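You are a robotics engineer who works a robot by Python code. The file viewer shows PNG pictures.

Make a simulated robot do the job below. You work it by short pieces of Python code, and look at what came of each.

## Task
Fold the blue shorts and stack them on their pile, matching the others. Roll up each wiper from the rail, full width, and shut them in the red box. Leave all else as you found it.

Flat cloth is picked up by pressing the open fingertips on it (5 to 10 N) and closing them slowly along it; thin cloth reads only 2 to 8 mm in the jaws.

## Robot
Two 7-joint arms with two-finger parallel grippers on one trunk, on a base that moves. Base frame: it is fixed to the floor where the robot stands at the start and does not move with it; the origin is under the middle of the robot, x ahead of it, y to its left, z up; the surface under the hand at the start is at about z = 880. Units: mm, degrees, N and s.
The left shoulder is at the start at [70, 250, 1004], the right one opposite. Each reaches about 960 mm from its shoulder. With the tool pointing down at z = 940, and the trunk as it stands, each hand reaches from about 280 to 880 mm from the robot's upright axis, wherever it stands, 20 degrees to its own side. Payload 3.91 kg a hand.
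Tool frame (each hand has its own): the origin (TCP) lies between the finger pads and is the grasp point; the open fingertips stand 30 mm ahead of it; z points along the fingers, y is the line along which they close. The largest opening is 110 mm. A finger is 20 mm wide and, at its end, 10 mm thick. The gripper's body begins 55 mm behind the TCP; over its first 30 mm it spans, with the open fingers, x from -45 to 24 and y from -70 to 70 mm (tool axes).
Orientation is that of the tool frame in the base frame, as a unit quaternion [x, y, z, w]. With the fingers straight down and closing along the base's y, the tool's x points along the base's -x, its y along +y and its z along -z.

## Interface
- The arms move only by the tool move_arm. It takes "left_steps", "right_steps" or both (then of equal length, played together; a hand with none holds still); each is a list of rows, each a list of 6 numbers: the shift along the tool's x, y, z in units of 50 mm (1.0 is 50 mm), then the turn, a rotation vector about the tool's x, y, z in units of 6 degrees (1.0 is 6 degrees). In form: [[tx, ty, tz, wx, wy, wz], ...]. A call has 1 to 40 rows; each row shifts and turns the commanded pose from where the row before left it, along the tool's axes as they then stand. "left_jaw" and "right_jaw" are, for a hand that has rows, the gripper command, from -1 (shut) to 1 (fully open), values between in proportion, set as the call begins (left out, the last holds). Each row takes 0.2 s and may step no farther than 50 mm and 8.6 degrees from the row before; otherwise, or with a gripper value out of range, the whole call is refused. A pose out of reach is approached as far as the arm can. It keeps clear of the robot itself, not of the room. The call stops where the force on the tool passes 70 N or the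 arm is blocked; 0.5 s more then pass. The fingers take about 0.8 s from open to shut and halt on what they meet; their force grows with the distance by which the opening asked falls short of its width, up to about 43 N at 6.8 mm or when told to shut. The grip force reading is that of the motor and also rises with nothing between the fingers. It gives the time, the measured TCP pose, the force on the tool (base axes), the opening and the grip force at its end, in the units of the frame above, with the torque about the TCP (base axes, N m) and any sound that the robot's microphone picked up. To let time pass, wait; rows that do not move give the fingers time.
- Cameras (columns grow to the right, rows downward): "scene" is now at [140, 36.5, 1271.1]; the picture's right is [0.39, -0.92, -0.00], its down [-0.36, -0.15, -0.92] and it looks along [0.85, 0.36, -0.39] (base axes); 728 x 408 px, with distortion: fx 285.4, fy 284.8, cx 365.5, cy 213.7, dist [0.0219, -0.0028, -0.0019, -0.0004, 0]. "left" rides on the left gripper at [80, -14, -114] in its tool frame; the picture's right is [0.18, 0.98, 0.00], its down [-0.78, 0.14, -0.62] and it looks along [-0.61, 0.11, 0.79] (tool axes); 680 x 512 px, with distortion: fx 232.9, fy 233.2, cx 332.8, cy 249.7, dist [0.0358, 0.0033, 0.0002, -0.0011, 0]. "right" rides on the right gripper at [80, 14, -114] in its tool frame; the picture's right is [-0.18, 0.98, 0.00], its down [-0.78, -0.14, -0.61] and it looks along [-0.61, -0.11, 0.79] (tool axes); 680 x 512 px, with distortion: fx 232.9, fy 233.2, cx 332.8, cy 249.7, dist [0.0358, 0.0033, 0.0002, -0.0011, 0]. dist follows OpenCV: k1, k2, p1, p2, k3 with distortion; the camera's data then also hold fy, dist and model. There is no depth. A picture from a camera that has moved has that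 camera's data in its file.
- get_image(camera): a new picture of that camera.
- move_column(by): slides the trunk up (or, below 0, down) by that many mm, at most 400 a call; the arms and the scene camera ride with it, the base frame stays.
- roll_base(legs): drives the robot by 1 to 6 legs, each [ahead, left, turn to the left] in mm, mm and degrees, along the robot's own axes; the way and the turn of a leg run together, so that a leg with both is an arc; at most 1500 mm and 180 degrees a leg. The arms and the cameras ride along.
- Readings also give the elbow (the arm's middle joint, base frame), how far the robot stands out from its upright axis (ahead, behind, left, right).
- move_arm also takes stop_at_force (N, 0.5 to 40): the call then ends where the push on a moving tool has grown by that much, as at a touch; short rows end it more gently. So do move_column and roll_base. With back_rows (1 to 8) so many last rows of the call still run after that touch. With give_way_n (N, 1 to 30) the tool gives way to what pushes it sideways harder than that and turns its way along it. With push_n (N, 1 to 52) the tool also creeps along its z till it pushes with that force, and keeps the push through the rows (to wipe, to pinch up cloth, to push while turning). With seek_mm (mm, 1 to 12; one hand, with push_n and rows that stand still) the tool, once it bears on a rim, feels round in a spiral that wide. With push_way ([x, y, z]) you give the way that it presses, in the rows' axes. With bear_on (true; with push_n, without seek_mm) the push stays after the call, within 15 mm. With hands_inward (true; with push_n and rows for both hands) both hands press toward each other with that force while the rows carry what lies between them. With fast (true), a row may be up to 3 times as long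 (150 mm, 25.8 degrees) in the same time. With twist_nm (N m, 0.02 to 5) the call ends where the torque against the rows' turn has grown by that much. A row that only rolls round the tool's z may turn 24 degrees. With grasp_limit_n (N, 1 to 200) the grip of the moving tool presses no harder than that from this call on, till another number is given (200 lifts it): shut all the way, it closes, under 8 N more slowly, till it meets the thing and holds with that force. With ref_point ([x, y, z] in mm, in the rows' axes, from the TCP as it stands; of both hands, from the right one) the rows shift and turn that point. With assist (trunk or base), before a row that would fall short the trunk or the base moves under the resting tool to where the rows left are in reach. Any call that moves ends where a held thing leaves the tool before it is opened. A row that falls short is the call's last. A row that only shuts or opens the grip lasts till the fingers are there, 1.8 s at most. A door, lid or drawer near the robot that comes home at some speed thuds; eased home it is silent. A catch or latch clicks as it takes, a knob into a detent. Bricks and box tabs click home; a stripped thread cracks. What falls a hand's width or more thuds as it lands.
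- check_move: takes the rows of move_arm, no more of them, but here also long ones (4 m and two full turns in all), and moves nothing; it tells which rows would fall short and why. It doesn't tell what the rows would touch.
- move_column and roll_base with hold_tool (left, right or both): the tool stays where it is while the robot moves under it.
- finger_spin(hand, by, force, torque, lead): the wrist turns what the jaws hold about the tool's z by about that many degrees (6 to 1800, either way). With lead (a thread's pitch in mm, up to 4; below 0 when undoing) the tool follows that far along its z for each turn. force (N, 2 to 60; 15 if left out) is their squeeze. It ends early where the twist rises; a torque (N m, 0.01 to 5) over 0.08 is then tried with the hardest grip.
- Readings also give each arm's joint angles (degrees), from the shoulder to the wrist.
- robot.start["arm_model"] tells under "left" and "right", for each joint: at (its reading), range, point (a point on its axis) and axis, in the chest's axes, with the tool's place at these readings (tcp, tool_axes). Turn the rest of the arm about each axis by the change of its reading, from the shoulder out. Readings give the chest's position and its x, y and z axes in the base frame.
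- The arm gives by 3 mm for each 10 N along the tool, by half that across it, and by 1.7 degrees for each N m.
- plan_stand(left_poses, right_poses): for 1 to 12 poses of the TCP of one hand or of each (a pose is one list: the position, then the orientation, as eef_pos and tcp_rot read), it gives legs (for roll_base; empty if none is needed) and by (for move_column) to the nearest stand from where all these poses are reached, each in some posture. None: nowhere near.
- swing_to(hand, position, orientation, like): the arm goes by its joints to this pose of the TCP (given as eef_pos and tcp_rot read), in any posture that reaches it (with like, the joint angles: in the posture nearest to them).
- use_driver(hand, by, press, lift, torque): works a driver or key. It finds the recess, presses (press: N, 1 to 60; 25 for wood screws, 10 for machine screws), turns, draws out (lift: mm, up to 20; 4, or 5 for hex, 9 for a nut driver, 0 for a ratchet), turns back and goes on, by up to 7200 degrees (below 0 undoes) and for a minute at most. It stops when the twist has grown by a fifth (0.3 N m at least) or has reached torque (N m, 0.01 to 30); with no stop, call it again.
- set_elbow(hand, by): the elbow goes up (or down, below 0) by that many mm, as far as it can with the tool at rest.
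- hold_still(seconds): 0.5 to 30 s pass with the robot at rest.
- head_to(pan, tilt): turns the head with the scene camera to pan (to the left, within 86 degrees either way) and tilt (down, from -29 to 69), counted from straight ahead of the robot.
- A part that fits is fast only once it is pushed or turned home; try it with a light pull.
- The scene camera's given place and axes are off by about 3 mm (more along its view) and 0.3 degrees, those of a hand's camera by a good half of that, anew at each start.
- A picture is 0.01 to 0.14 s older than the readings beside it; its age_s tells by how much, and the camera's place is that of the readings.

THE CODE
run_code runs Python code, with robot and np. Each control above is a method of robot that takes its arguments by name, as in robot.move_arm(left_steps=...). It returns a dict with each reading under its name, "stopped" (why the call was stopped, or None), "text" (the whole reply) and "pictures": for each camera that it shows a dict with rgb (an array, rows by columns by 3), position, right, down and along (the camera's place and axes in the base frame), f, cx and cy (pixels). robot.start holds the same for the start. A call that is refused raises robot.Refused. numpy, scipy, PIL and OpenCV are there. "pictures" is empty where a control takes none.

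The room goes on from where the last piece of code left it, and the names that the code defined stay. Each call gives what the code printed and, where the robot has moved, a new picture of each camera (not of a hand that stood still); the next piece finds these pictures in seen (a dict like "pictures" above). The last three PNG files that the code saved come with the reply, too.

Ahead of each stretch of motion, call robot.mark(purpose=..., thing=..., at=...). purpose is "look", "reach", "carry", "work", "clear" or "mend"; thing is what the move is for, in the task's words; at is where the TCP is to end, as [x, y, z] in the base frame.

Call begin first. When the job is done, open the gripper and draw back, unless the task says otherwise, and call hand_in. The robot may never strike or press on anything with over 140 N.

Request:
begin()

```text
The code runs in /workdir/runs/start0.
time_s: 0.0
left_eef_pos: [537.8, 326.4, 1179.0]
left_tcp_rot: [0.001, 1.0, 0.002, -0.004]
left_ft_force: [0.0, 0.0, 0.0]
left_wrist_torque: [0.0, 0.0, 0.0]
left_grip_width: 109.9
left_finger_force: 0.0
left_joint angles: [135.3, 47.1, -100.7, 84.6, 119.5, -115.5, 41.1]
left_elbow: [274.0, 530.0, 1205.0]
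right_eef_pos: [542.4, -200.6, 1233.0]
right_tcp_rot: [-0.003, 1.0, -0.002, 0.001]
right_ft_force: [0.0, 0.0, 0.0]
right_wrist_torque: [0.0, 0.0, 0.0]
right_grip_width: 109.9
right_finger_force: 0.0
right_joint angles: [136.7, 31.6, -97.8, 76.1, -54.3, 115.1, -130.5]
right_elbow: [313.0, -443.0, 1256.9]
trunk travel left (down, up): [-439.0, 501.0]
robot x, y, heading: [5.6, 1.0, 0.1]
stands out: [600.0, 290.0, 610.0, 520.0]
chest position: [3.6, 0.6, 1003.5]
chest axes: [[1.0, 0.0, -0.0036], [0.0, 1.0, -0.0005], [0.0036, 0.0005, 1.0]]
head pan, tilt: [22.8, 22.9]
at 0 s; pictures: scene, right, left
```

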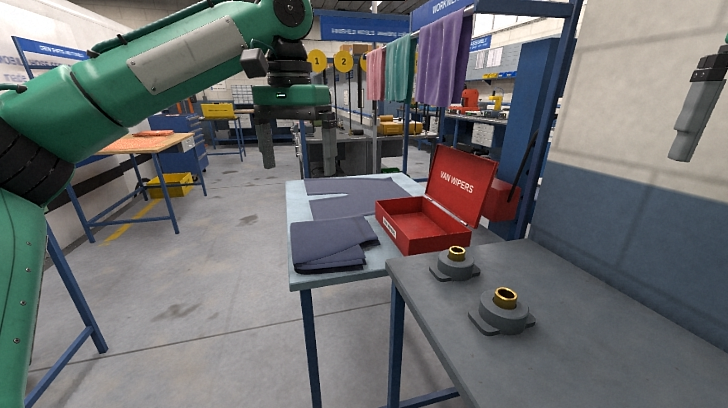

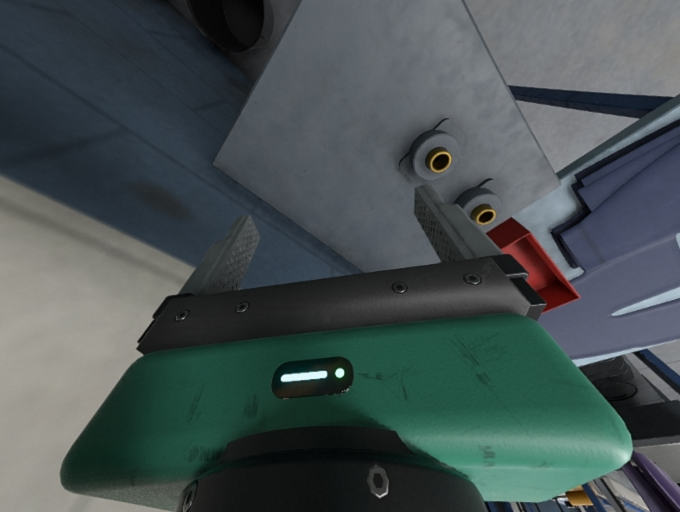

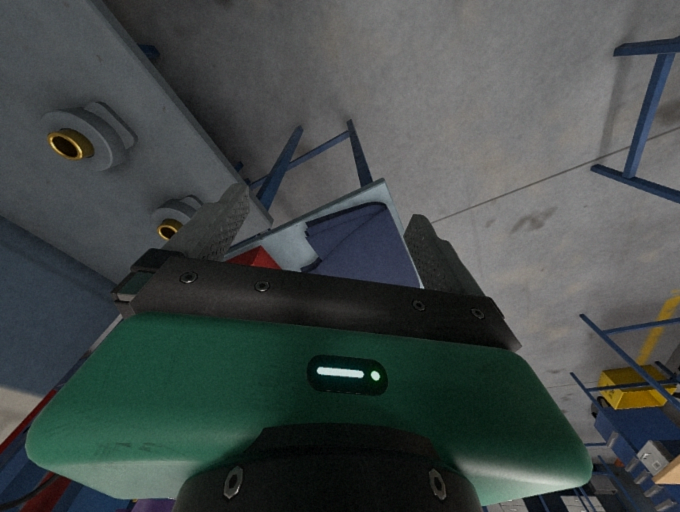

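```python
import numpy as np, cv2, os
from PIL import Image
from scipy.spatial.transform import Rotation as R
print(os.getcwd())
st=robot.start
print(st.keys())
for k,v in st['pictures'].items():
    print(k,{a:(b if a!='rgb' else b.shape) for a,b in v.items()})
print(st['arm_model'])
def save(name,img,crop=None,s=1):
    im=Image.fromarray(img)
    if crop: im=im.crop(crop)
    if s!=1: im=im.resize((int(im.width*s),int(im.height*s)),Image.BICUBIC)
    im.save(name)
save('a.png',st['pictures']['scene']['rgb'],(260,0,560,300),4)
```

```text
/workdir/runs/start0
dict_keys(['stopped', 'text', 'time_s', 'left_eef_pos', 'left_tcp_rot', 'left_ft_force', 'left_wrist_torque', 'left_grip_width', 'left_finger_force', 'left_joint angles', 'left_elbow', 'right_eef_pos', 'right_tcp_rot', 'right_ft_force', 'right_wrist_torque', 'right_grip_width', 'right_finger_force', 'right_joint angles', 'right_elbow', 'trunk travel left (down, up)', 'robot x, y, heading', 'stands out', 'chest position', 'chest axes', 'head pan, tilt', 'pictures', 'arm_model'])
scene {'position': array([ 140. ,   36.5, 1271.1]), 'right': array([ 0.3874, -0.9219, -0.001 ]), 'down': array([-0.3622, -0.1512, -0.9197]), 'along': array([ 0.8478,  0.3566, -0.3925]), 'f': 285.4, 'cx': 365.5, 'cy': 213.7, 'fy': 284.8, 'dist': array([ 0.0219, -0.0028, -0.0019, -0.0004,  0.    ]), 'model': 'radial', 'age_s': 0.042, 'rgb': (408, 728, 3)}
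right {'position': array([ 462.3, -185.8, 1346. ]), 'right': array([ 0.1727,  0.985 , -0.0035]), 'down': array([ 0.7754, -0.1338,  0.6172]), 'along': array([ 0.6073, -0.1093, -0.7869]), 'f': 232.9, 'cx': 332.8, 'cy': 249.7, 'fy': 233.2, 'dist': array([ 0.0358,  0.0033,  0.0002, -0.0011,  0.    ]), 'model': 'radial', 'age_s': 0.043, 'rgb': (512, 680, 3)}
left {'position': array([ 459.2,  311.4, 1293. ]), 'right': array([-0.1764,  0.9843,  0.0047]), 'down': array([0.7808, 0.137 , 0.6095]), 'along': array([ 0.5993,  0.1112, -0.7928]), 'f': 232.9, 'cx': 332.8, 'cy': 249.7, 'fy': 233.2, 'dist': array([ 0.0358,  0.0033,  0.0002, -0.0011,  0.    ]), 'model': 'radial', 'age_s': 0.043, 'rgb': (512, 680, 3)}
{'left': {'at': [135.34, 47.13, -100.73, 84.57, 119.52, -115.52, 41.13], 'range': [[-66.0, 170.0], [-23.0, 147.0], [-147.0, 147.0], [2.0, 144.0], [-164.0, 164.0], [-115.0, 115.0], [-172.0, 172.0]], 'point': [[66.4, 173.9, 0.7], [66.4, 249.5, 0.7], [123.6, 337.5, 59.0], [269.7, 529.2, 202.7], [358.4, 474.5, 262.3], [529.4, 324.5, 369.8], [529.3, 324.7, 314.8]], 'axis': [[0.0, -1.0, -0.0005], [-0.7138, -0.0003, 0.7004], [-0.4765, -0.7327, -0.4859], [0.6057, 0.1271, -0.7855], [-0.6795, 0.5963, -0.4275], [-0.6587, -0.7524, -0.0023], [0.0013, -0.0042, 1.0]], 'slides': [False, False, False, False, False, False, False], 'tcp': [529.2, 325.3, 179.8], 'tool_axes': [[-1.0, 0.0014, 0.0013], [0.0014, 1.0, 0.0042], [-0.0013, 0.0042, -1.0]]}, 'right': {'at': [136.7, 31.62, -97.8, 76.15, -54.25, 115.12, -130.47], 'range': [[-66.0, 170.0], [-23.0, 147.0], [-147.0, 147.0], [2.0, 144.0], [-164.0, 164.0], [-115.0, 115.0], [-172.0, 172.0]], 'point': [[66.4, -174.9, 0.5], [66.4, -250.5, 0.5], [136.2, -313.4, 75.0], [308.2, -443.4, 254.8], [386.0, -375.6, 316.1], [531.9, -201.1, 423.7], [532.4, -201.3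, 368.7]], 'axis': [[0.0, -1.0, -0.0005], [0.7302, 0.0003, -0.6832], [0.5818, -0.5246, 0.6216], [-0.6748, 0.1153, 0.7289], [0.5801, 0.6934, 0.4274], [-0.7644, 0.6446, -0.0082], [0.0083, -0.0028, -1.0]], 'slides': [False, False, False, False, False, False, False], 'tcp': [533.5, -201.6, 233.7], 'tool_axes': [[-0.9999, -0.0057, -0.0083], [-0.0057, 1.0, -0.0029], [0.0083, -0.0028, -1.0]]}}
at 0 s; pictures: a.png
```

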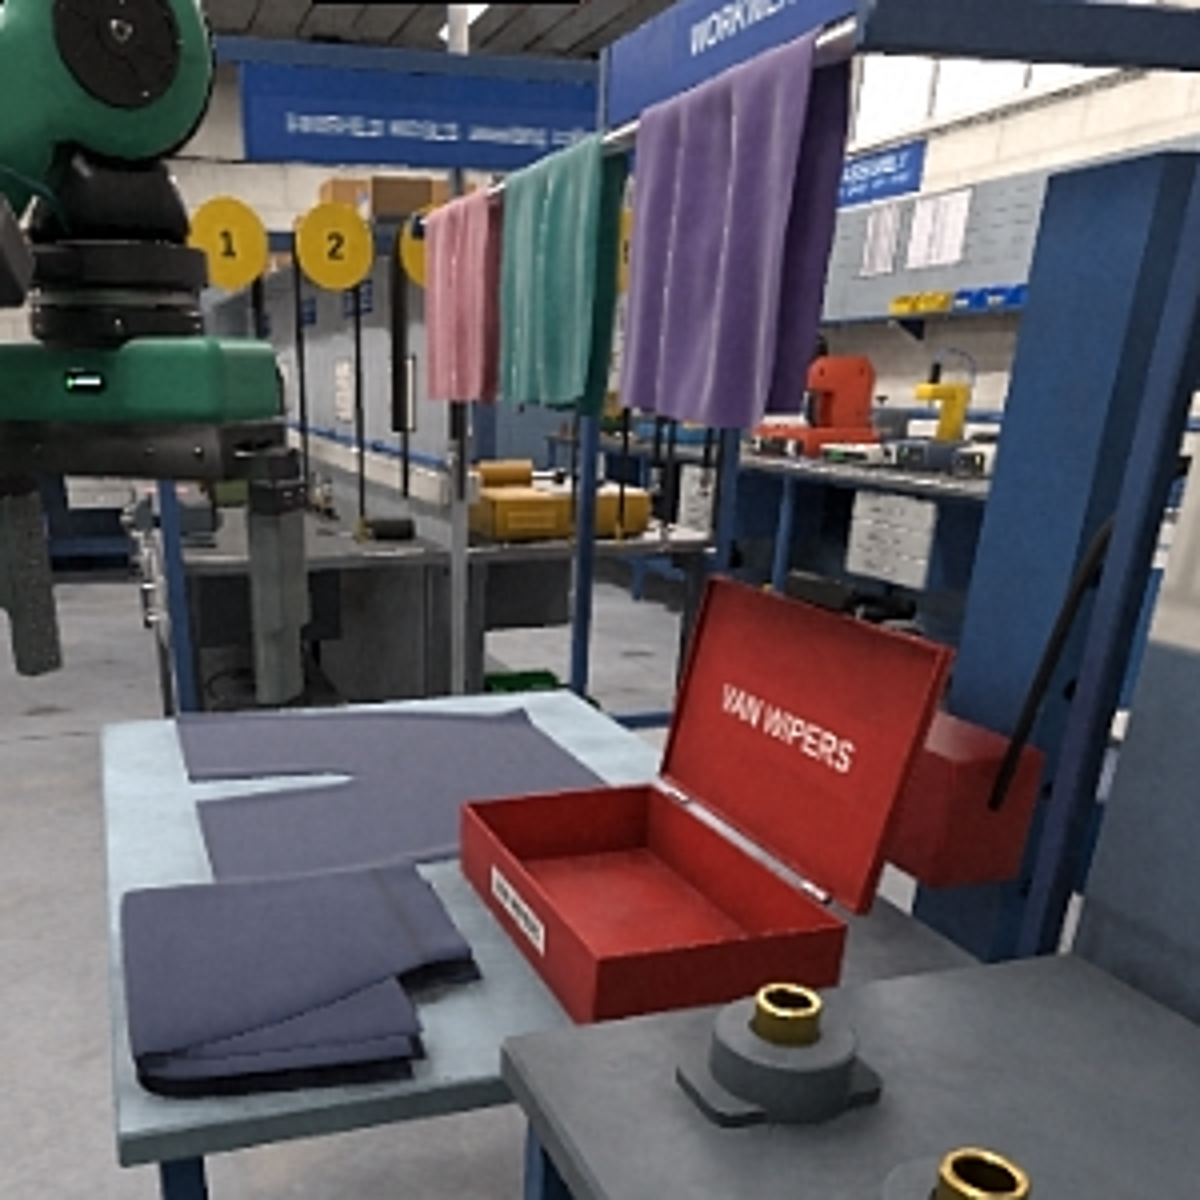

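```python
def ray(P,uv):
    K=np.array([[P['f'],0,P['cx']],[0,P.get('fy',P['f']),P['cy']],[0,0,1]])
    p=cv2.undistortPoints(np.array([[uv]],float),K,np.array(P['dist'],float))[0,0]
    d=np.array(P['right'])*p[0]+np.array(P['down'])*p[1]+np.array(P['along'])
    return np.array(P['position'],float),d/np.linalg.norm(d)
def onz(P,uv,z):
    o,d=ray(P,uv); return o+d*(z-o[2])/d[2]
def onplane(P,uv,p0,n):
    o,d=ray(P,uv); n=np.array(n,float); return o+d*np.dot(np.array(p0)-o,n)/np.dot(d,n)
def tri(*obs):
    A=np.zeros((3,3));b=np.zeros(3);rs=[]
    for P,uv in obs:
        o,d=ray(P,uv);M=np.eye(3)-np.outer(d,d);A+=M;b+=M@o;rs.append((o,M))
    x=np.linalg.solve(A,b)
    return x.round(1),[round(float(np.linalg.norm(M@(x-o))),1) for o,M in rs]
def proj(P,X):
    X=np.atleast_2d(np.array(X,float))-np.array(P['position'])
    c=np.stack([X@np.array(P['right']),X@np.array(P['down']),X@np.array(P['along'])],1)
    K=np.array([[P['f'],0,P['cx']],[0,P.get('fy',P['f']),P['cy']],[0,0,1]])
    return cv2.projectPoints(c,np.zeros(3),np.zeros(3),K,np.array(P['dist'],float))[0][:,0]
S0,L0,R0=[st['pictures'][k] for k in('scene','left','right')]
np.set_printoptions(suppress=True,precision=1,linewidth=150)
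print(tri((S0,(289.5,285)),(L0,(384,180))))
print(tri((S0,(385,260)),(L0,(272,222)),(R0,(560,184))))
save('a.png',L0['rgb'],(200,120,460,320),4)
save('b.png',R0['rgb'],(440,80,680,400),3)
```

```text
(array([621.5, 452.1, 812.8]), [0.6, 0.6])
(array([731.8, 232.6, 876. ]), [1.5, 5.5, 4.1])
at 0 s; pictures: a.png, b.png
```

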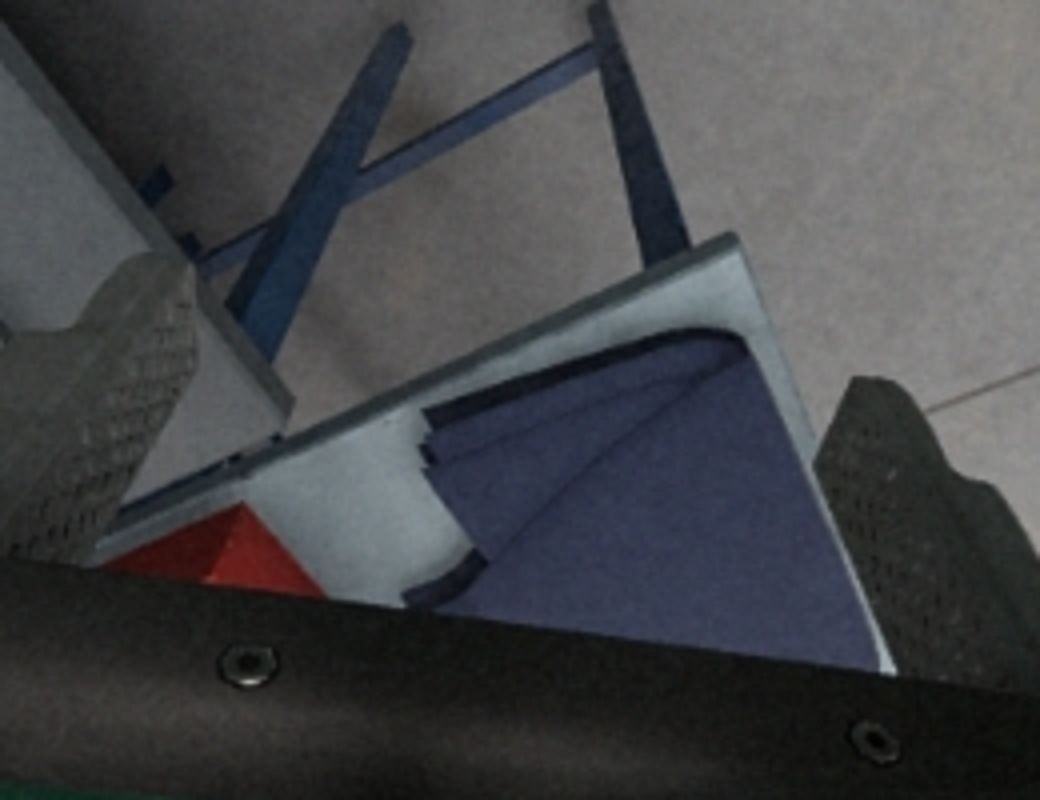

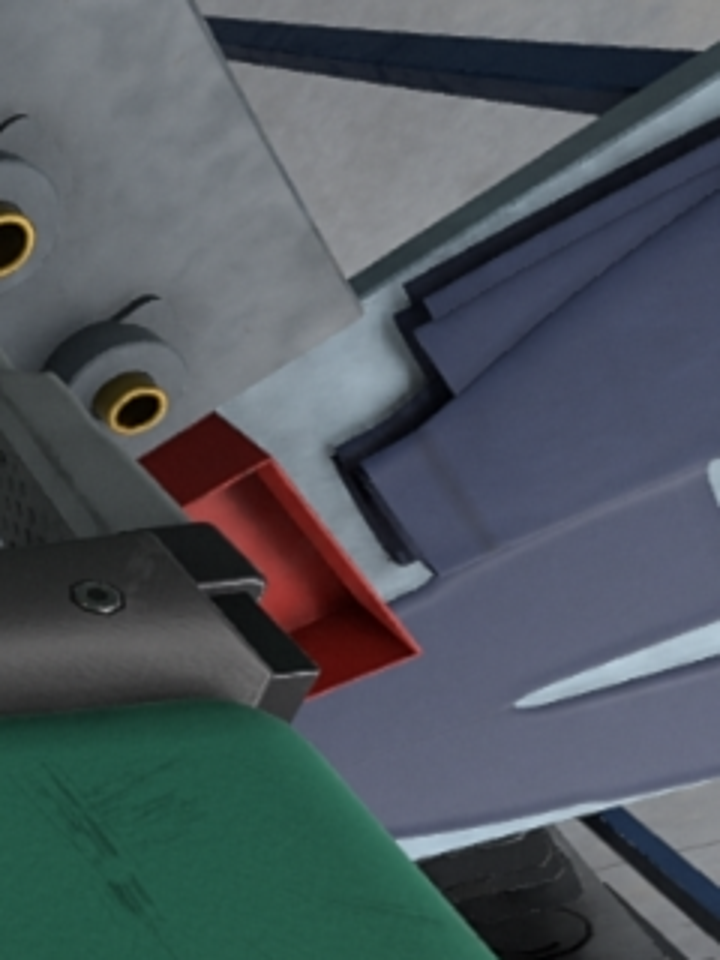

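```python
zt=812
for n,uv in dict(nl=(289.5,285),fl=(285.5,181),fr=(402,172.5),ne=(385,269),boxfrontR=(406,255.5),boxbackR=(470,247),sh_farhem=(304.5,179),sh_farwaist=(391,177.5),crotch=(348,194.5),hemA=(307.5,195),hemB=(309.5,200.5),hemC=(313.5,220)).items():
    print(n,onz(S0,uv,zt))
for n,uv in dict(g1=(385,260),g2=(527,238),g3=(478,407)).items(): print(n,onz(S0,uv,880))
for n,uv in dict(leg=(104,352),leg2=(177,234),leg3=(93,241),legn=(317,407),bb=(25,405)).items(): print(n,onz(S0,uv,0))
for n,uv in dict(leg=(594,168),leg2=(617,50),tl=(350,121),tr=(299,127)).items(): print(n,onz(L0,uv,0))
print(tri((S0,(348,194.5)),(R0,(440+515/3,80+705/3))))
print(tri((S0,(260+463/4,805/4)),(R0,(440+420/3,80+653/3))))
print(tri((S0,(260+598/4,958/4)),(R0,(440+268/3,80+460/3))))
```

```text
nl [622.8 452.4 812. ]
fl [1388.9 1046.6  812. ]
fr [1818.   497.1  812. ]
ne [786.2 248.9 812. ]
boxfrontR [879.2 213.6 812. ]
boxbackR [1008.8   38.5  812. ]
sh_farhem [1464.1  971.9  812. ]
sh_farwaist [1685.1  525.   812. ]
crotch [1318.7  624.5  812. ]
hemA [1236.2  801.8  812. ]
hemB [1175.   750.8  812. ]
hemC [995.7 616.2 812. ]
g1 [728.2 230.6 880. ]
g2 [ 998.1 -108.6  880. ]
g3 [431.8  -4.3 880. ]
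leg [ 638.3 1737.4    0. ]
leg2 [1719.2 2672.8    0. ]
leg3 [1331.7 3234.     0. ]
legn [815.5 551.    0. ]
bb [ 345.6 1730.6    0. ]
leg [ 653.5 1771.9    0. ]
leg2 [ 234.3 1448.4    0. ]
tl [643.  436.2   0. ]
tr [713.1 193.7   0. ]
(array([1287.8,  611. ,  828.8]), [5.0, 5.0])
(array([1089.8,  395.7,  893.8]), [4.4, 4.4])
(array([839. , 198.4, 893.1]), [2.7, 2.7])
at 0 s; pictures: none, as the robot has not moved
```

```python
robot.mark(purpose="look",thing="aisle in front of the table",at=[537.8,326.4,1179.0])
r=robot.head_to(pan=80,tilt=42)
print(r['text'])
```

```text
time_s: 1.7
left_eef_pos: [538.1, 326.6, 1179.0]
left_tcp_rot: [0.001, 1.0, 0.002, -0.004]
left_ft_force: [0.1, 0.2, -0.2]
left_wrist_torque: [-0.03, 0.02, 0.0]
left_grip_width: 109.9
left_finger_force: 0.0
left_joint angles: [135.3, 47.1, -100.7, 84.5, 119.5, -115.6, 41.1]
left_elbow: [274.0, 530.0, 1205.0]
right_eef_pos: [542.9, -200.4, 1233.3]
right_tcp_rot: [-0.003, 1.0, -0.002, 0.0]
right_ft_force: [-0.1, 0.0, 0.1]
right_wrist_torque: [0.0, 0.0, 0.0]
right_grip_width: 109.9
right_finger_force: 0.0
right_joint angles: [136.7, 31.5, -97.8, 76.0, -54.3, 115.2, -130.5]
right_elbow: [313.0, -442.1, 1257.9]
trunk travel left (down, up): [-439.0, 501.0]
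robot x, y, heading: [5.6, 1.0, 0.1]
stands out: [600.0, 290.0, 610.0, 520.0]
chest position: [3.6, 0.6, 1003.5]
chest axes: [[1.0, 0.0, -0.0036], [0.0, 1.0, -0.0005], [0.0036, 0.0005, 1.0]]
head pan, tilt: [80.0, 42.0]
at 2 s; pictures: scene
```

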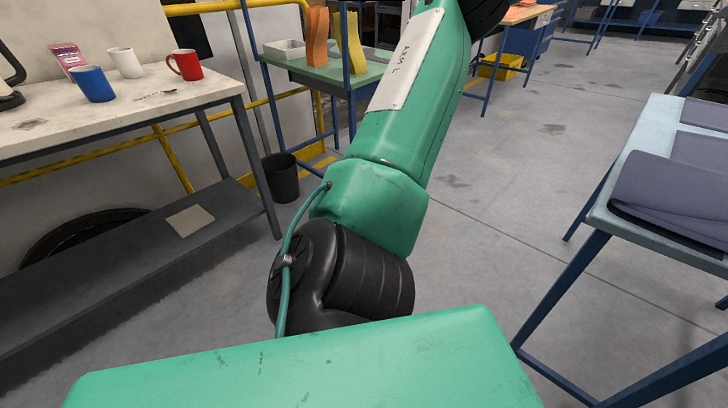

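```python
S1=seen['scene']
O=np.array([622.8,452.4,0]); a=np.radians(37.8)
E=np.array([np.cos(a),np.sin(a),0]);N=np.array([np.sin(a),-np.cos(a),0])
def en(p): p=np.array(p)-O; return np.array([p@E,p@N,p[2]])
print('start',en([5,1,0]))
for n,uv in dict(wleg=(278,238),bin=(287,203),blueleg=(338,149),shelfedge=(0,392),tleg=(566,240),tleg2=(512,350)).items(): p=onz(S1,uv,0);print(n,p,en(p))
for z in (750,850,900):
  for n,uv in dict(wc=(245,85),we=(0,150)).items(): p=onz(S1,uv,z);print(n,p,en(p))
print(tri((S1,(587,217)),(S0,(289.5,285)),(L0,(384,180))))
print(tri((S1,(652,92.5)),(S0,(285.5,181))))
for p in ([645,1750,0],[234,1448,0]):print(en(p))
for uv in [(214,163),(560,184),(300,0),(470,0)]: print(en(onz(R0,uv,878)))
save('a.png',S1['rgb'],None,2)
```

```text
start [-764.8  -22.     0. ]
wleg [-243.6 1319.     0. ] [ -153.5 -1215.7     0. ]
bin [-199.7 1640.4    0. ] [   78.3 -1442.8     0. ]
blueleg [ 216.3 2307.2    0. ] [  815.6 -1714.7     0. ]
shelfedge [-1227.7   687.8     0. ] [-1317.9 -1320.2     0. ]
tleg [1413. 1004.    0.] [962.4  48.5   0. ]
tleg2 [762.3 481.9   0. ] [128.3  62.1   0. ]
wc [-268.8 1688.7  750. ] [   53.2 -1523.4   750. ]
we [-971.6 1140.9  750. ] [ -837.8 -1521.3   750. ]
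wc [-200.1 1362.2  850. ] [  -92.6 -1223.2   850. ]
we [-760.   925.8  850. ] [ -802.5 -1221.6   850. ]
wc [-165.8 1198.9  900. ] [ -165.6 -1073.2   900. ]
we [-654.2  818.2  900. ] [ -784.8 -1071.7   900. ]
(array([621. , 451.8, 814.2]), [0.8, 1.0, 0.4])
(array([1320.5,  993. ,  839.6]), [2.9, 2.9])
[  812.8 -1011.7     0. ]
[  303. -1025.     0.]
[-588.8  675.9  878. ]
[-45.9 242.8 878. ]
[-594.3  390.   878. ]
[-422.8  237.5  878. ]
at 2 s; pictures: a.png
```

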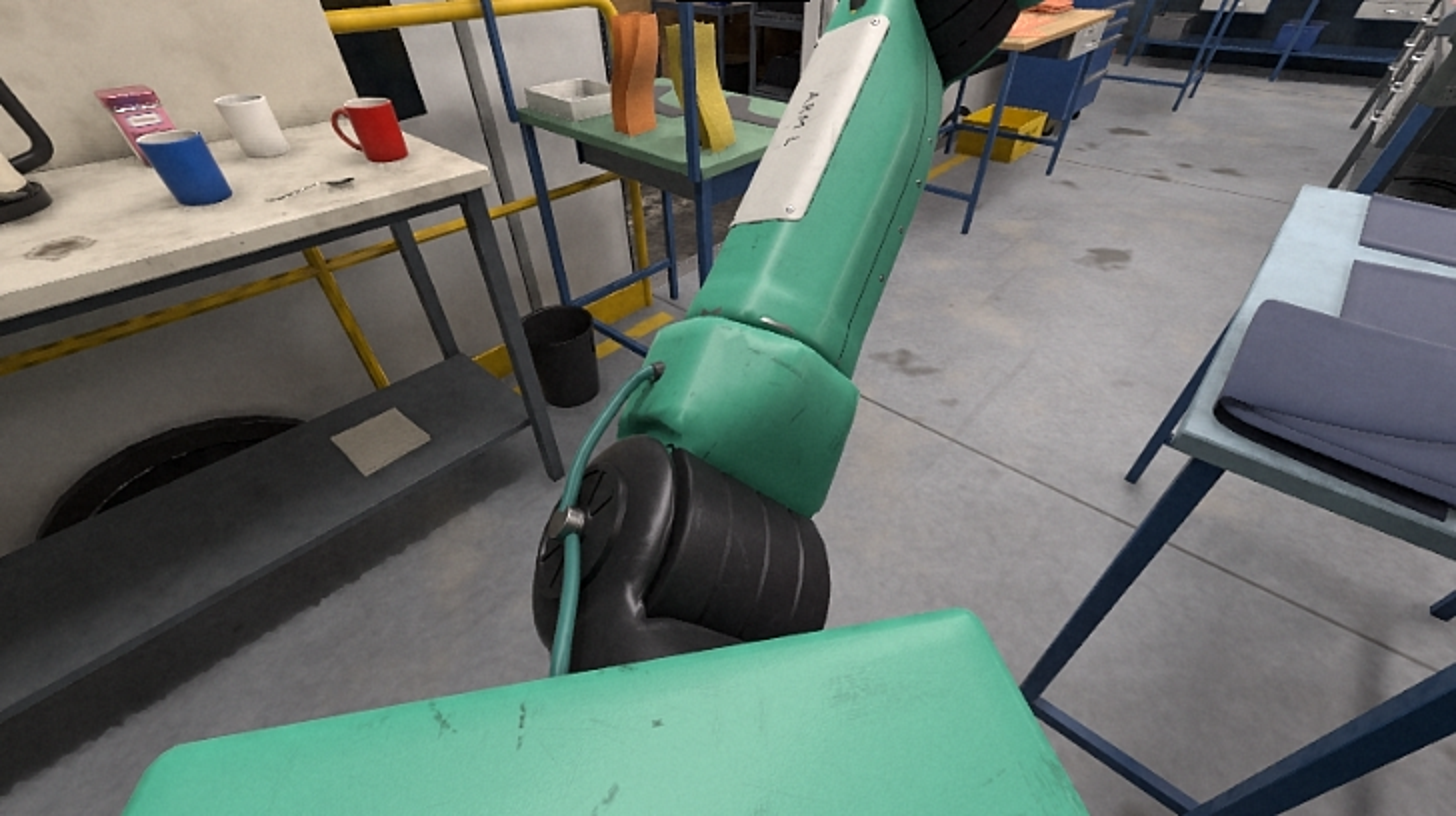

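```python
robot.mark(purpose="reach",thing="blue shorts",at=[270,300,1179])
r=robot.roll_base(legs=[[-263,475,-52.3]])
print(r['stopped'],r['robot x, y, heading'],en(list(r['robot x, y, heading'][:2])+[0]),r['stands out'])
```

```text
None [-30.3, 511.9, -50.4] [-479.6 -447.3    0. ] [600.0, 290.0, 610.0, 520.0]
at 5 s; pictures: scene, right, left
```

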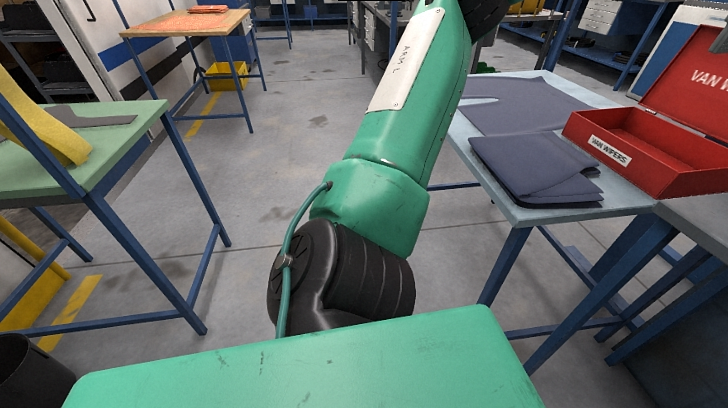

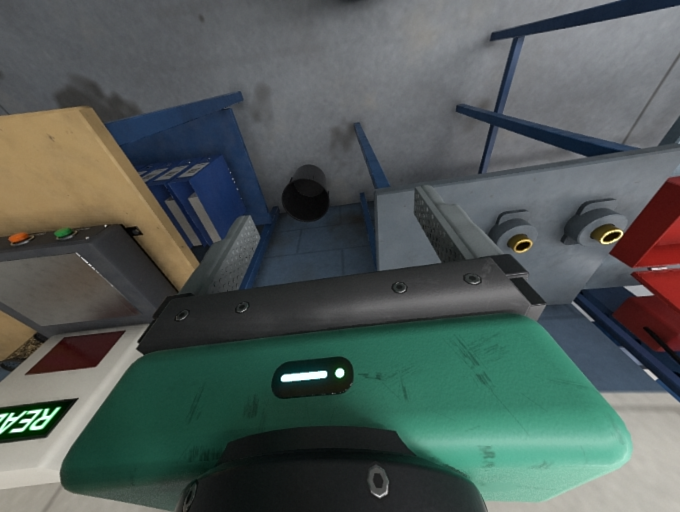

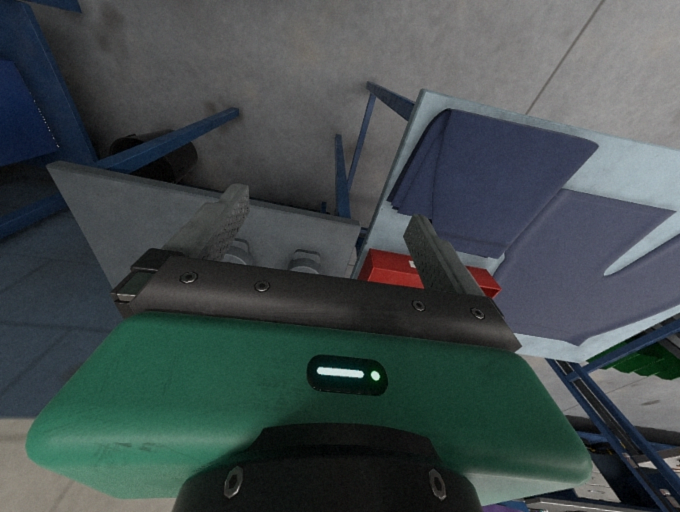

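```python
S2=seen['scene'];L2=seen['left']
print(tri((S2,(517,221.5)),(L2,(422,90)),(S0,(289.5,285)),(S1,(587,217))))
def drive_to(e,n,hd=-52.2,**kw):
    x,y,h=r['robot x, y, heading']
    tgt=O+E*e+N*n
    d=tgt[:2]-np.array([x,y]); dh=hd-h
    ang=np.radians(h+dh/2)
    k=1 if abs(dh)<1e-3 else (np.radians(dh)/2)/np.sin(np.radians(dh)/2)
    leg=[k*(d[0]*np.cos(ang)+d[1]*np.sin(ang)),k*(-d[0]*np.sin(ang)+d[1]*np.cos(ang)),dh]
    print('leg',np.round(leg,1))
    return robot.roll_base(legs=[[float(v) for v in leg]],**kw)
robot.mark(purpose="reach",thing="blue shorts",at=[1350,870,1179])
r=drive_to(540,-400)
print(r['stopped'],r['robot x, y, heading'],en(list(r['robot x, y, heading'][:2])+[0]),r['stands out'])
r=robot.head_to(pan=0,tilt=35)
```

```text
(array([623.3, 454.7, 812.7]), [1.6, 3.2, 2.2, 0.8])
leg [  63.3 1018.8   -1.8]
None [771.5, 1090.0, -51.4] [ 508.3 -412.7    0. ] [600.0, 290.0, 610.0, 520.0]
at 12 s; pictures: scene, right, left
```

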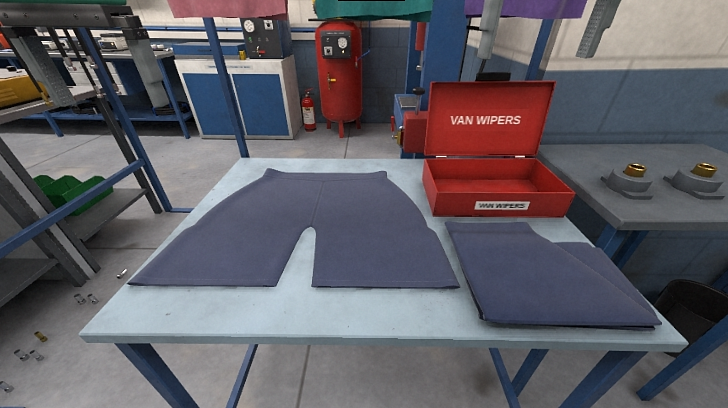

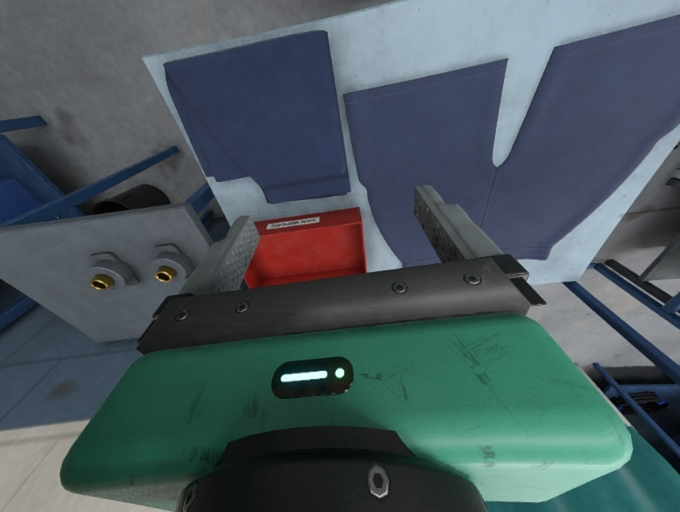

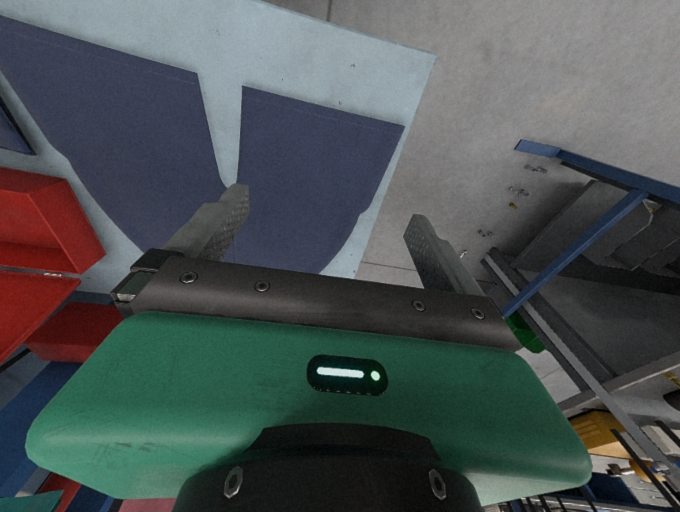

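```python
S3,L3,R3=seen['scene'],seen['left'],seen['right']
print('FL',tri((S3,(79.5,335.5)),(L3,(436,56))))
print('FR',tri((S3,(689,344)),(R3,(142,56.5)),(S2,(517,221.5))))
print('BL',tri((S3,(240,157.5)),(R3,(577,281))))
print('crotch',tri((S3,(310,226.5)),(R3,(497,167))))
print('hem',tri((S3,(276,286)),(R3,(555,47)),(L3,(243,86))),tri((S3,(312,286.5)),(R3,(508,58.5)),(L3,(197,72))))
save('a.png',S3['rgb'],(420,190,700,360),5)
save('b.png',R3['rgb'],(130,10,400,230),5)
save('c.png',S3['rgb'],(100,140,480,310),4)
```

```text
FL (array([1400.4, 1059. ,  807.9]), [0.4, 0.4])
FR (array([623.8, 454.6, 813.6]), [2.7, 2.5, 0.6])
BL (array([1831.5,  505.4,  813.3]), [1.9, 1.9])
crotch (array([1318.7,  628.2,  816.7]), [0.8, 0.8])
hem (array([1225.8,  799.1,  820.1]), [1.1, 2.1, 1.8]) (array([1170.4,  757.4,  820.6]), [1.2, 3.5, 3.5])
at 12 s; pictures: a.png, b.png, c.png
```

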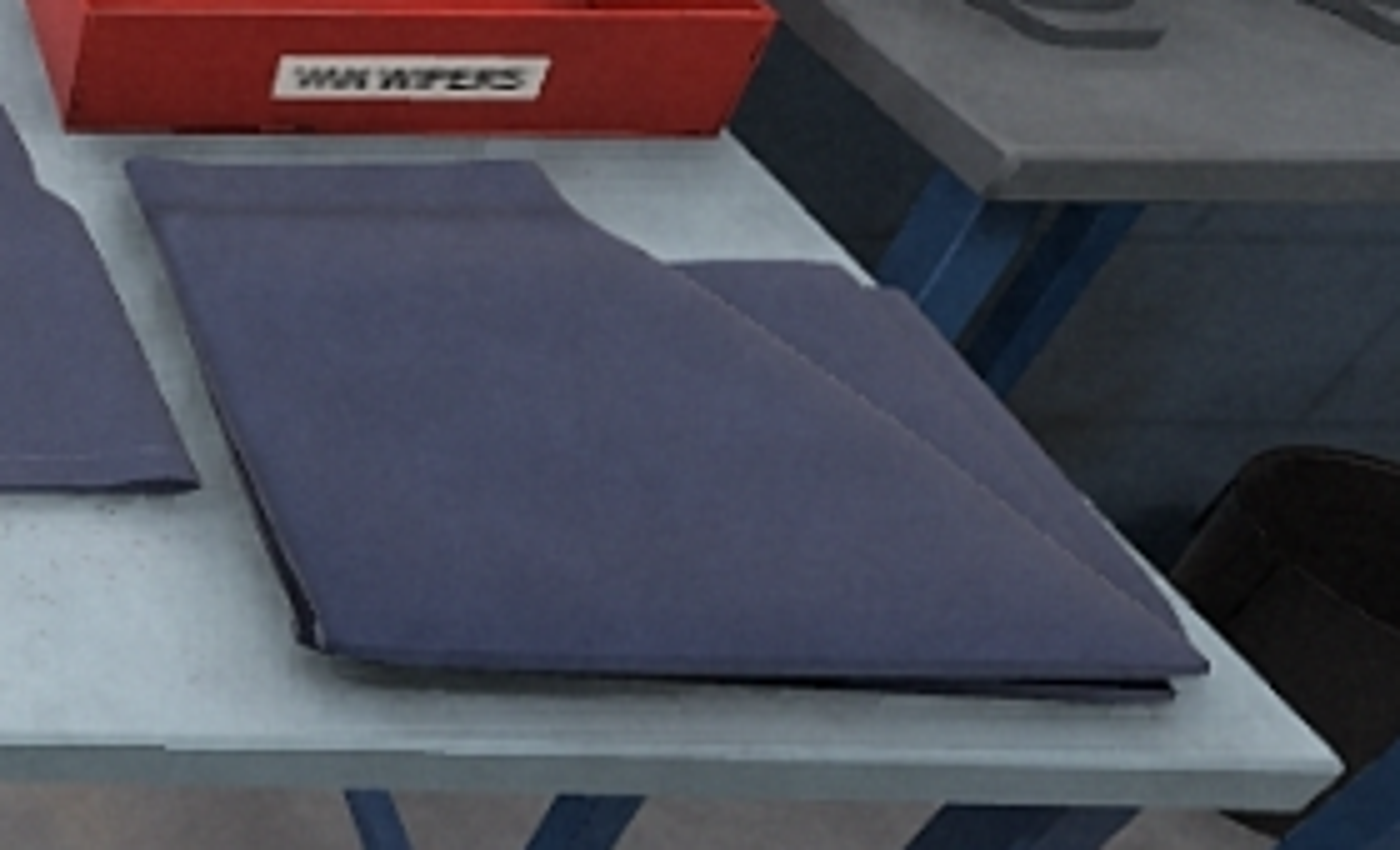

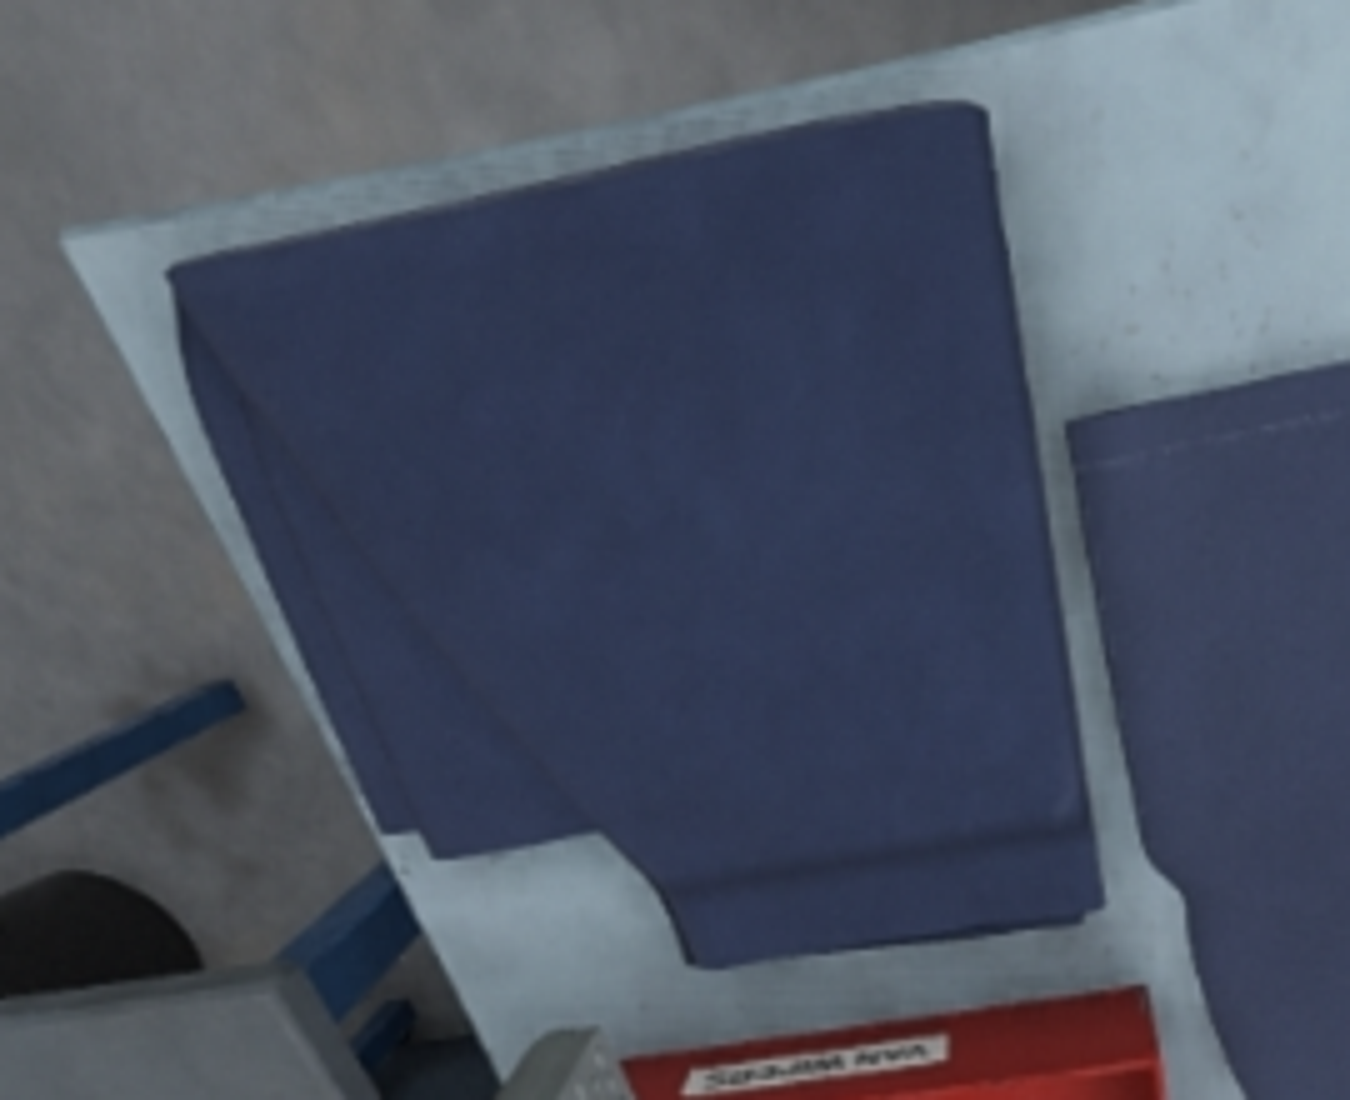

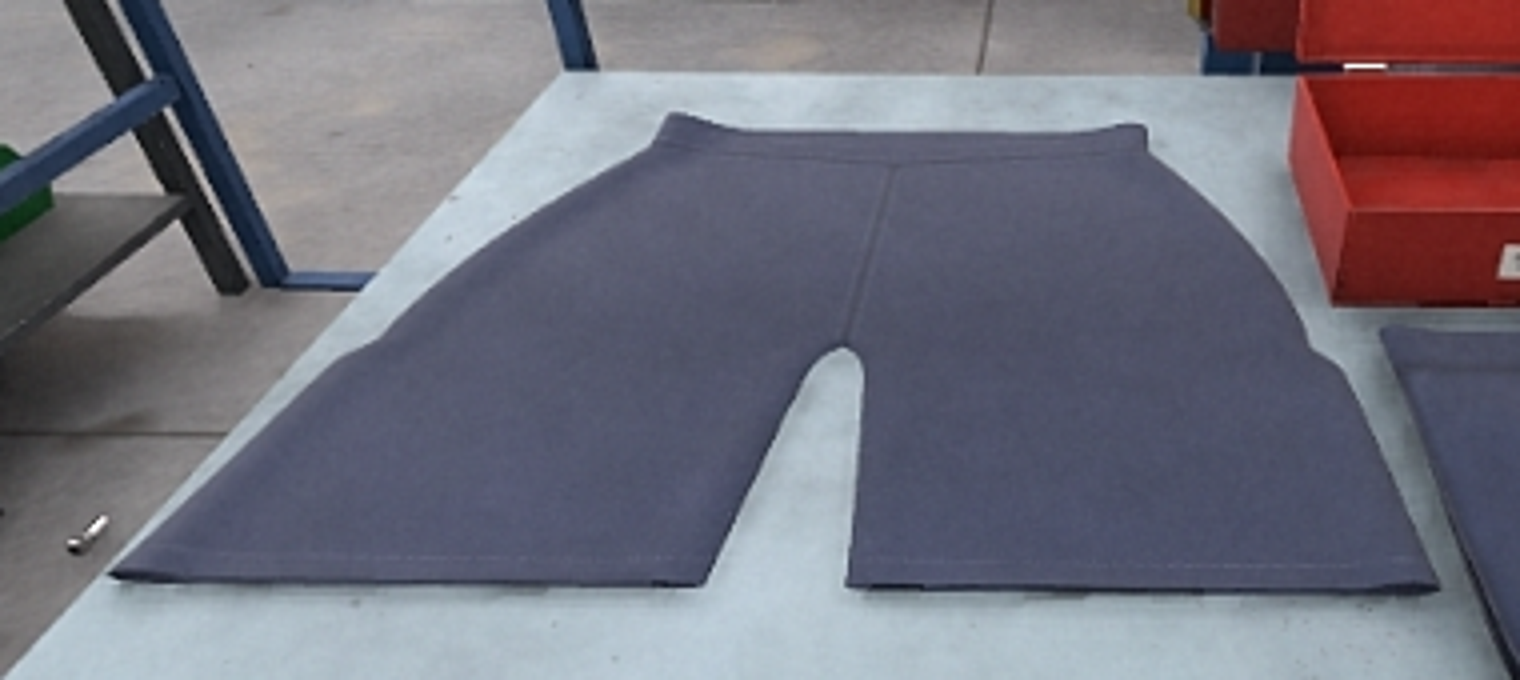

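```python
from PIL import ImageDraw
O=np.array([623.3,454.0,0]); a=np.arctan2(1057-454,1398-623.3); print(np.degrees(a))
E=np.array([np.cos(a),np.sin(a),0]);N=np.array([np.sin(a),-np.cos(a),0]);Z=np.array([0,0,1.])
HD=np.degrees(a)-90
RT=np.stack([N,E,Z],1)   # table->base ; table coords are (n ahead, e left, z)
def W(p): return O+RT@np.array(p,float)
def T(p): return RT.T@(np.array(p,float)-O)
ZT=812
def ortho(P,name,z=ZT,nr=(-40,760),er=(-40,1040),s=1.3,grid=50,ret=False):
    h=int((nr[1]-nr[0])*s);w=int((er[1]-er[0])*s)
    nn=nr[1]-(np.arange(h)+.5)/s; ee=er[1]-(np.arange(w)+.5)/s
    EE,NN=np.meshgrid(ee,nn)
    X=O+NN[...,None]*N+EE[...,None]*E+Z*z
    Xc=X.reshape(-1,3)-P['position']
    zc=Xc@P['along']; x=(Xc@P['right'])/zc; y=(Xc@P['down'])/zc
    k1,k2,p1,p2,k3=P['dist'];r2=x*x+y*y;f=1+k1*r2+k2*r2*r2
    u=P['f']*(x*f+2*p1*x*y+p2*(r2+2*x*x))+P['cx'];v=P['fy']*(y*f+p1*(r2+2*y*y)+2*p2*x*y)+P['cy']
    bad=(zc<=10)|(r2>5);u[bad]=-10
    img=cv2.remap(P['rgb'],u.reshape(h,w).astype(np.float32),v.reshape(h,w).astype(np.float32),cv2.INTER_CUBIC)
    img=(255*(img/255.)**0.75).astype(np.uint8)
    im=Image.fromarray(img);d=ImageDraw.Draw(im,'RGBA')
    if grid:
      for n in range(int(np.ceil(nr[0]/grid))*grid,int(nr[1]),grid):
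        yy=(nr[1]-n)*s;d.line([(0,yy),(w,yy)],fill=(255,255,0,110 if n%100==0 else 45));d.text((2,yy-11),str(n),fill=(255,255,0,255))
      for e in range(int(np.ceil(er[0]/grid))*grid,int(er[1]),grid):
        xx=(er[1]-e)*s;d.line([(xx,0),(xx,h)],fill=(255,255,0,110 if e%100==0 else 45));d.text((xx+2,2),str(e),fill=(255,255,0,255))
    if name: im.save(name)
    if ret: return im
ortho(S3,'a.png',z=818);ortho(R3,'b.png',z=818);ortho(L3,'c.png',z=818)
```

```text
37.89597055268197
at 12 s; pictures: a.png, b.png, c.png
```

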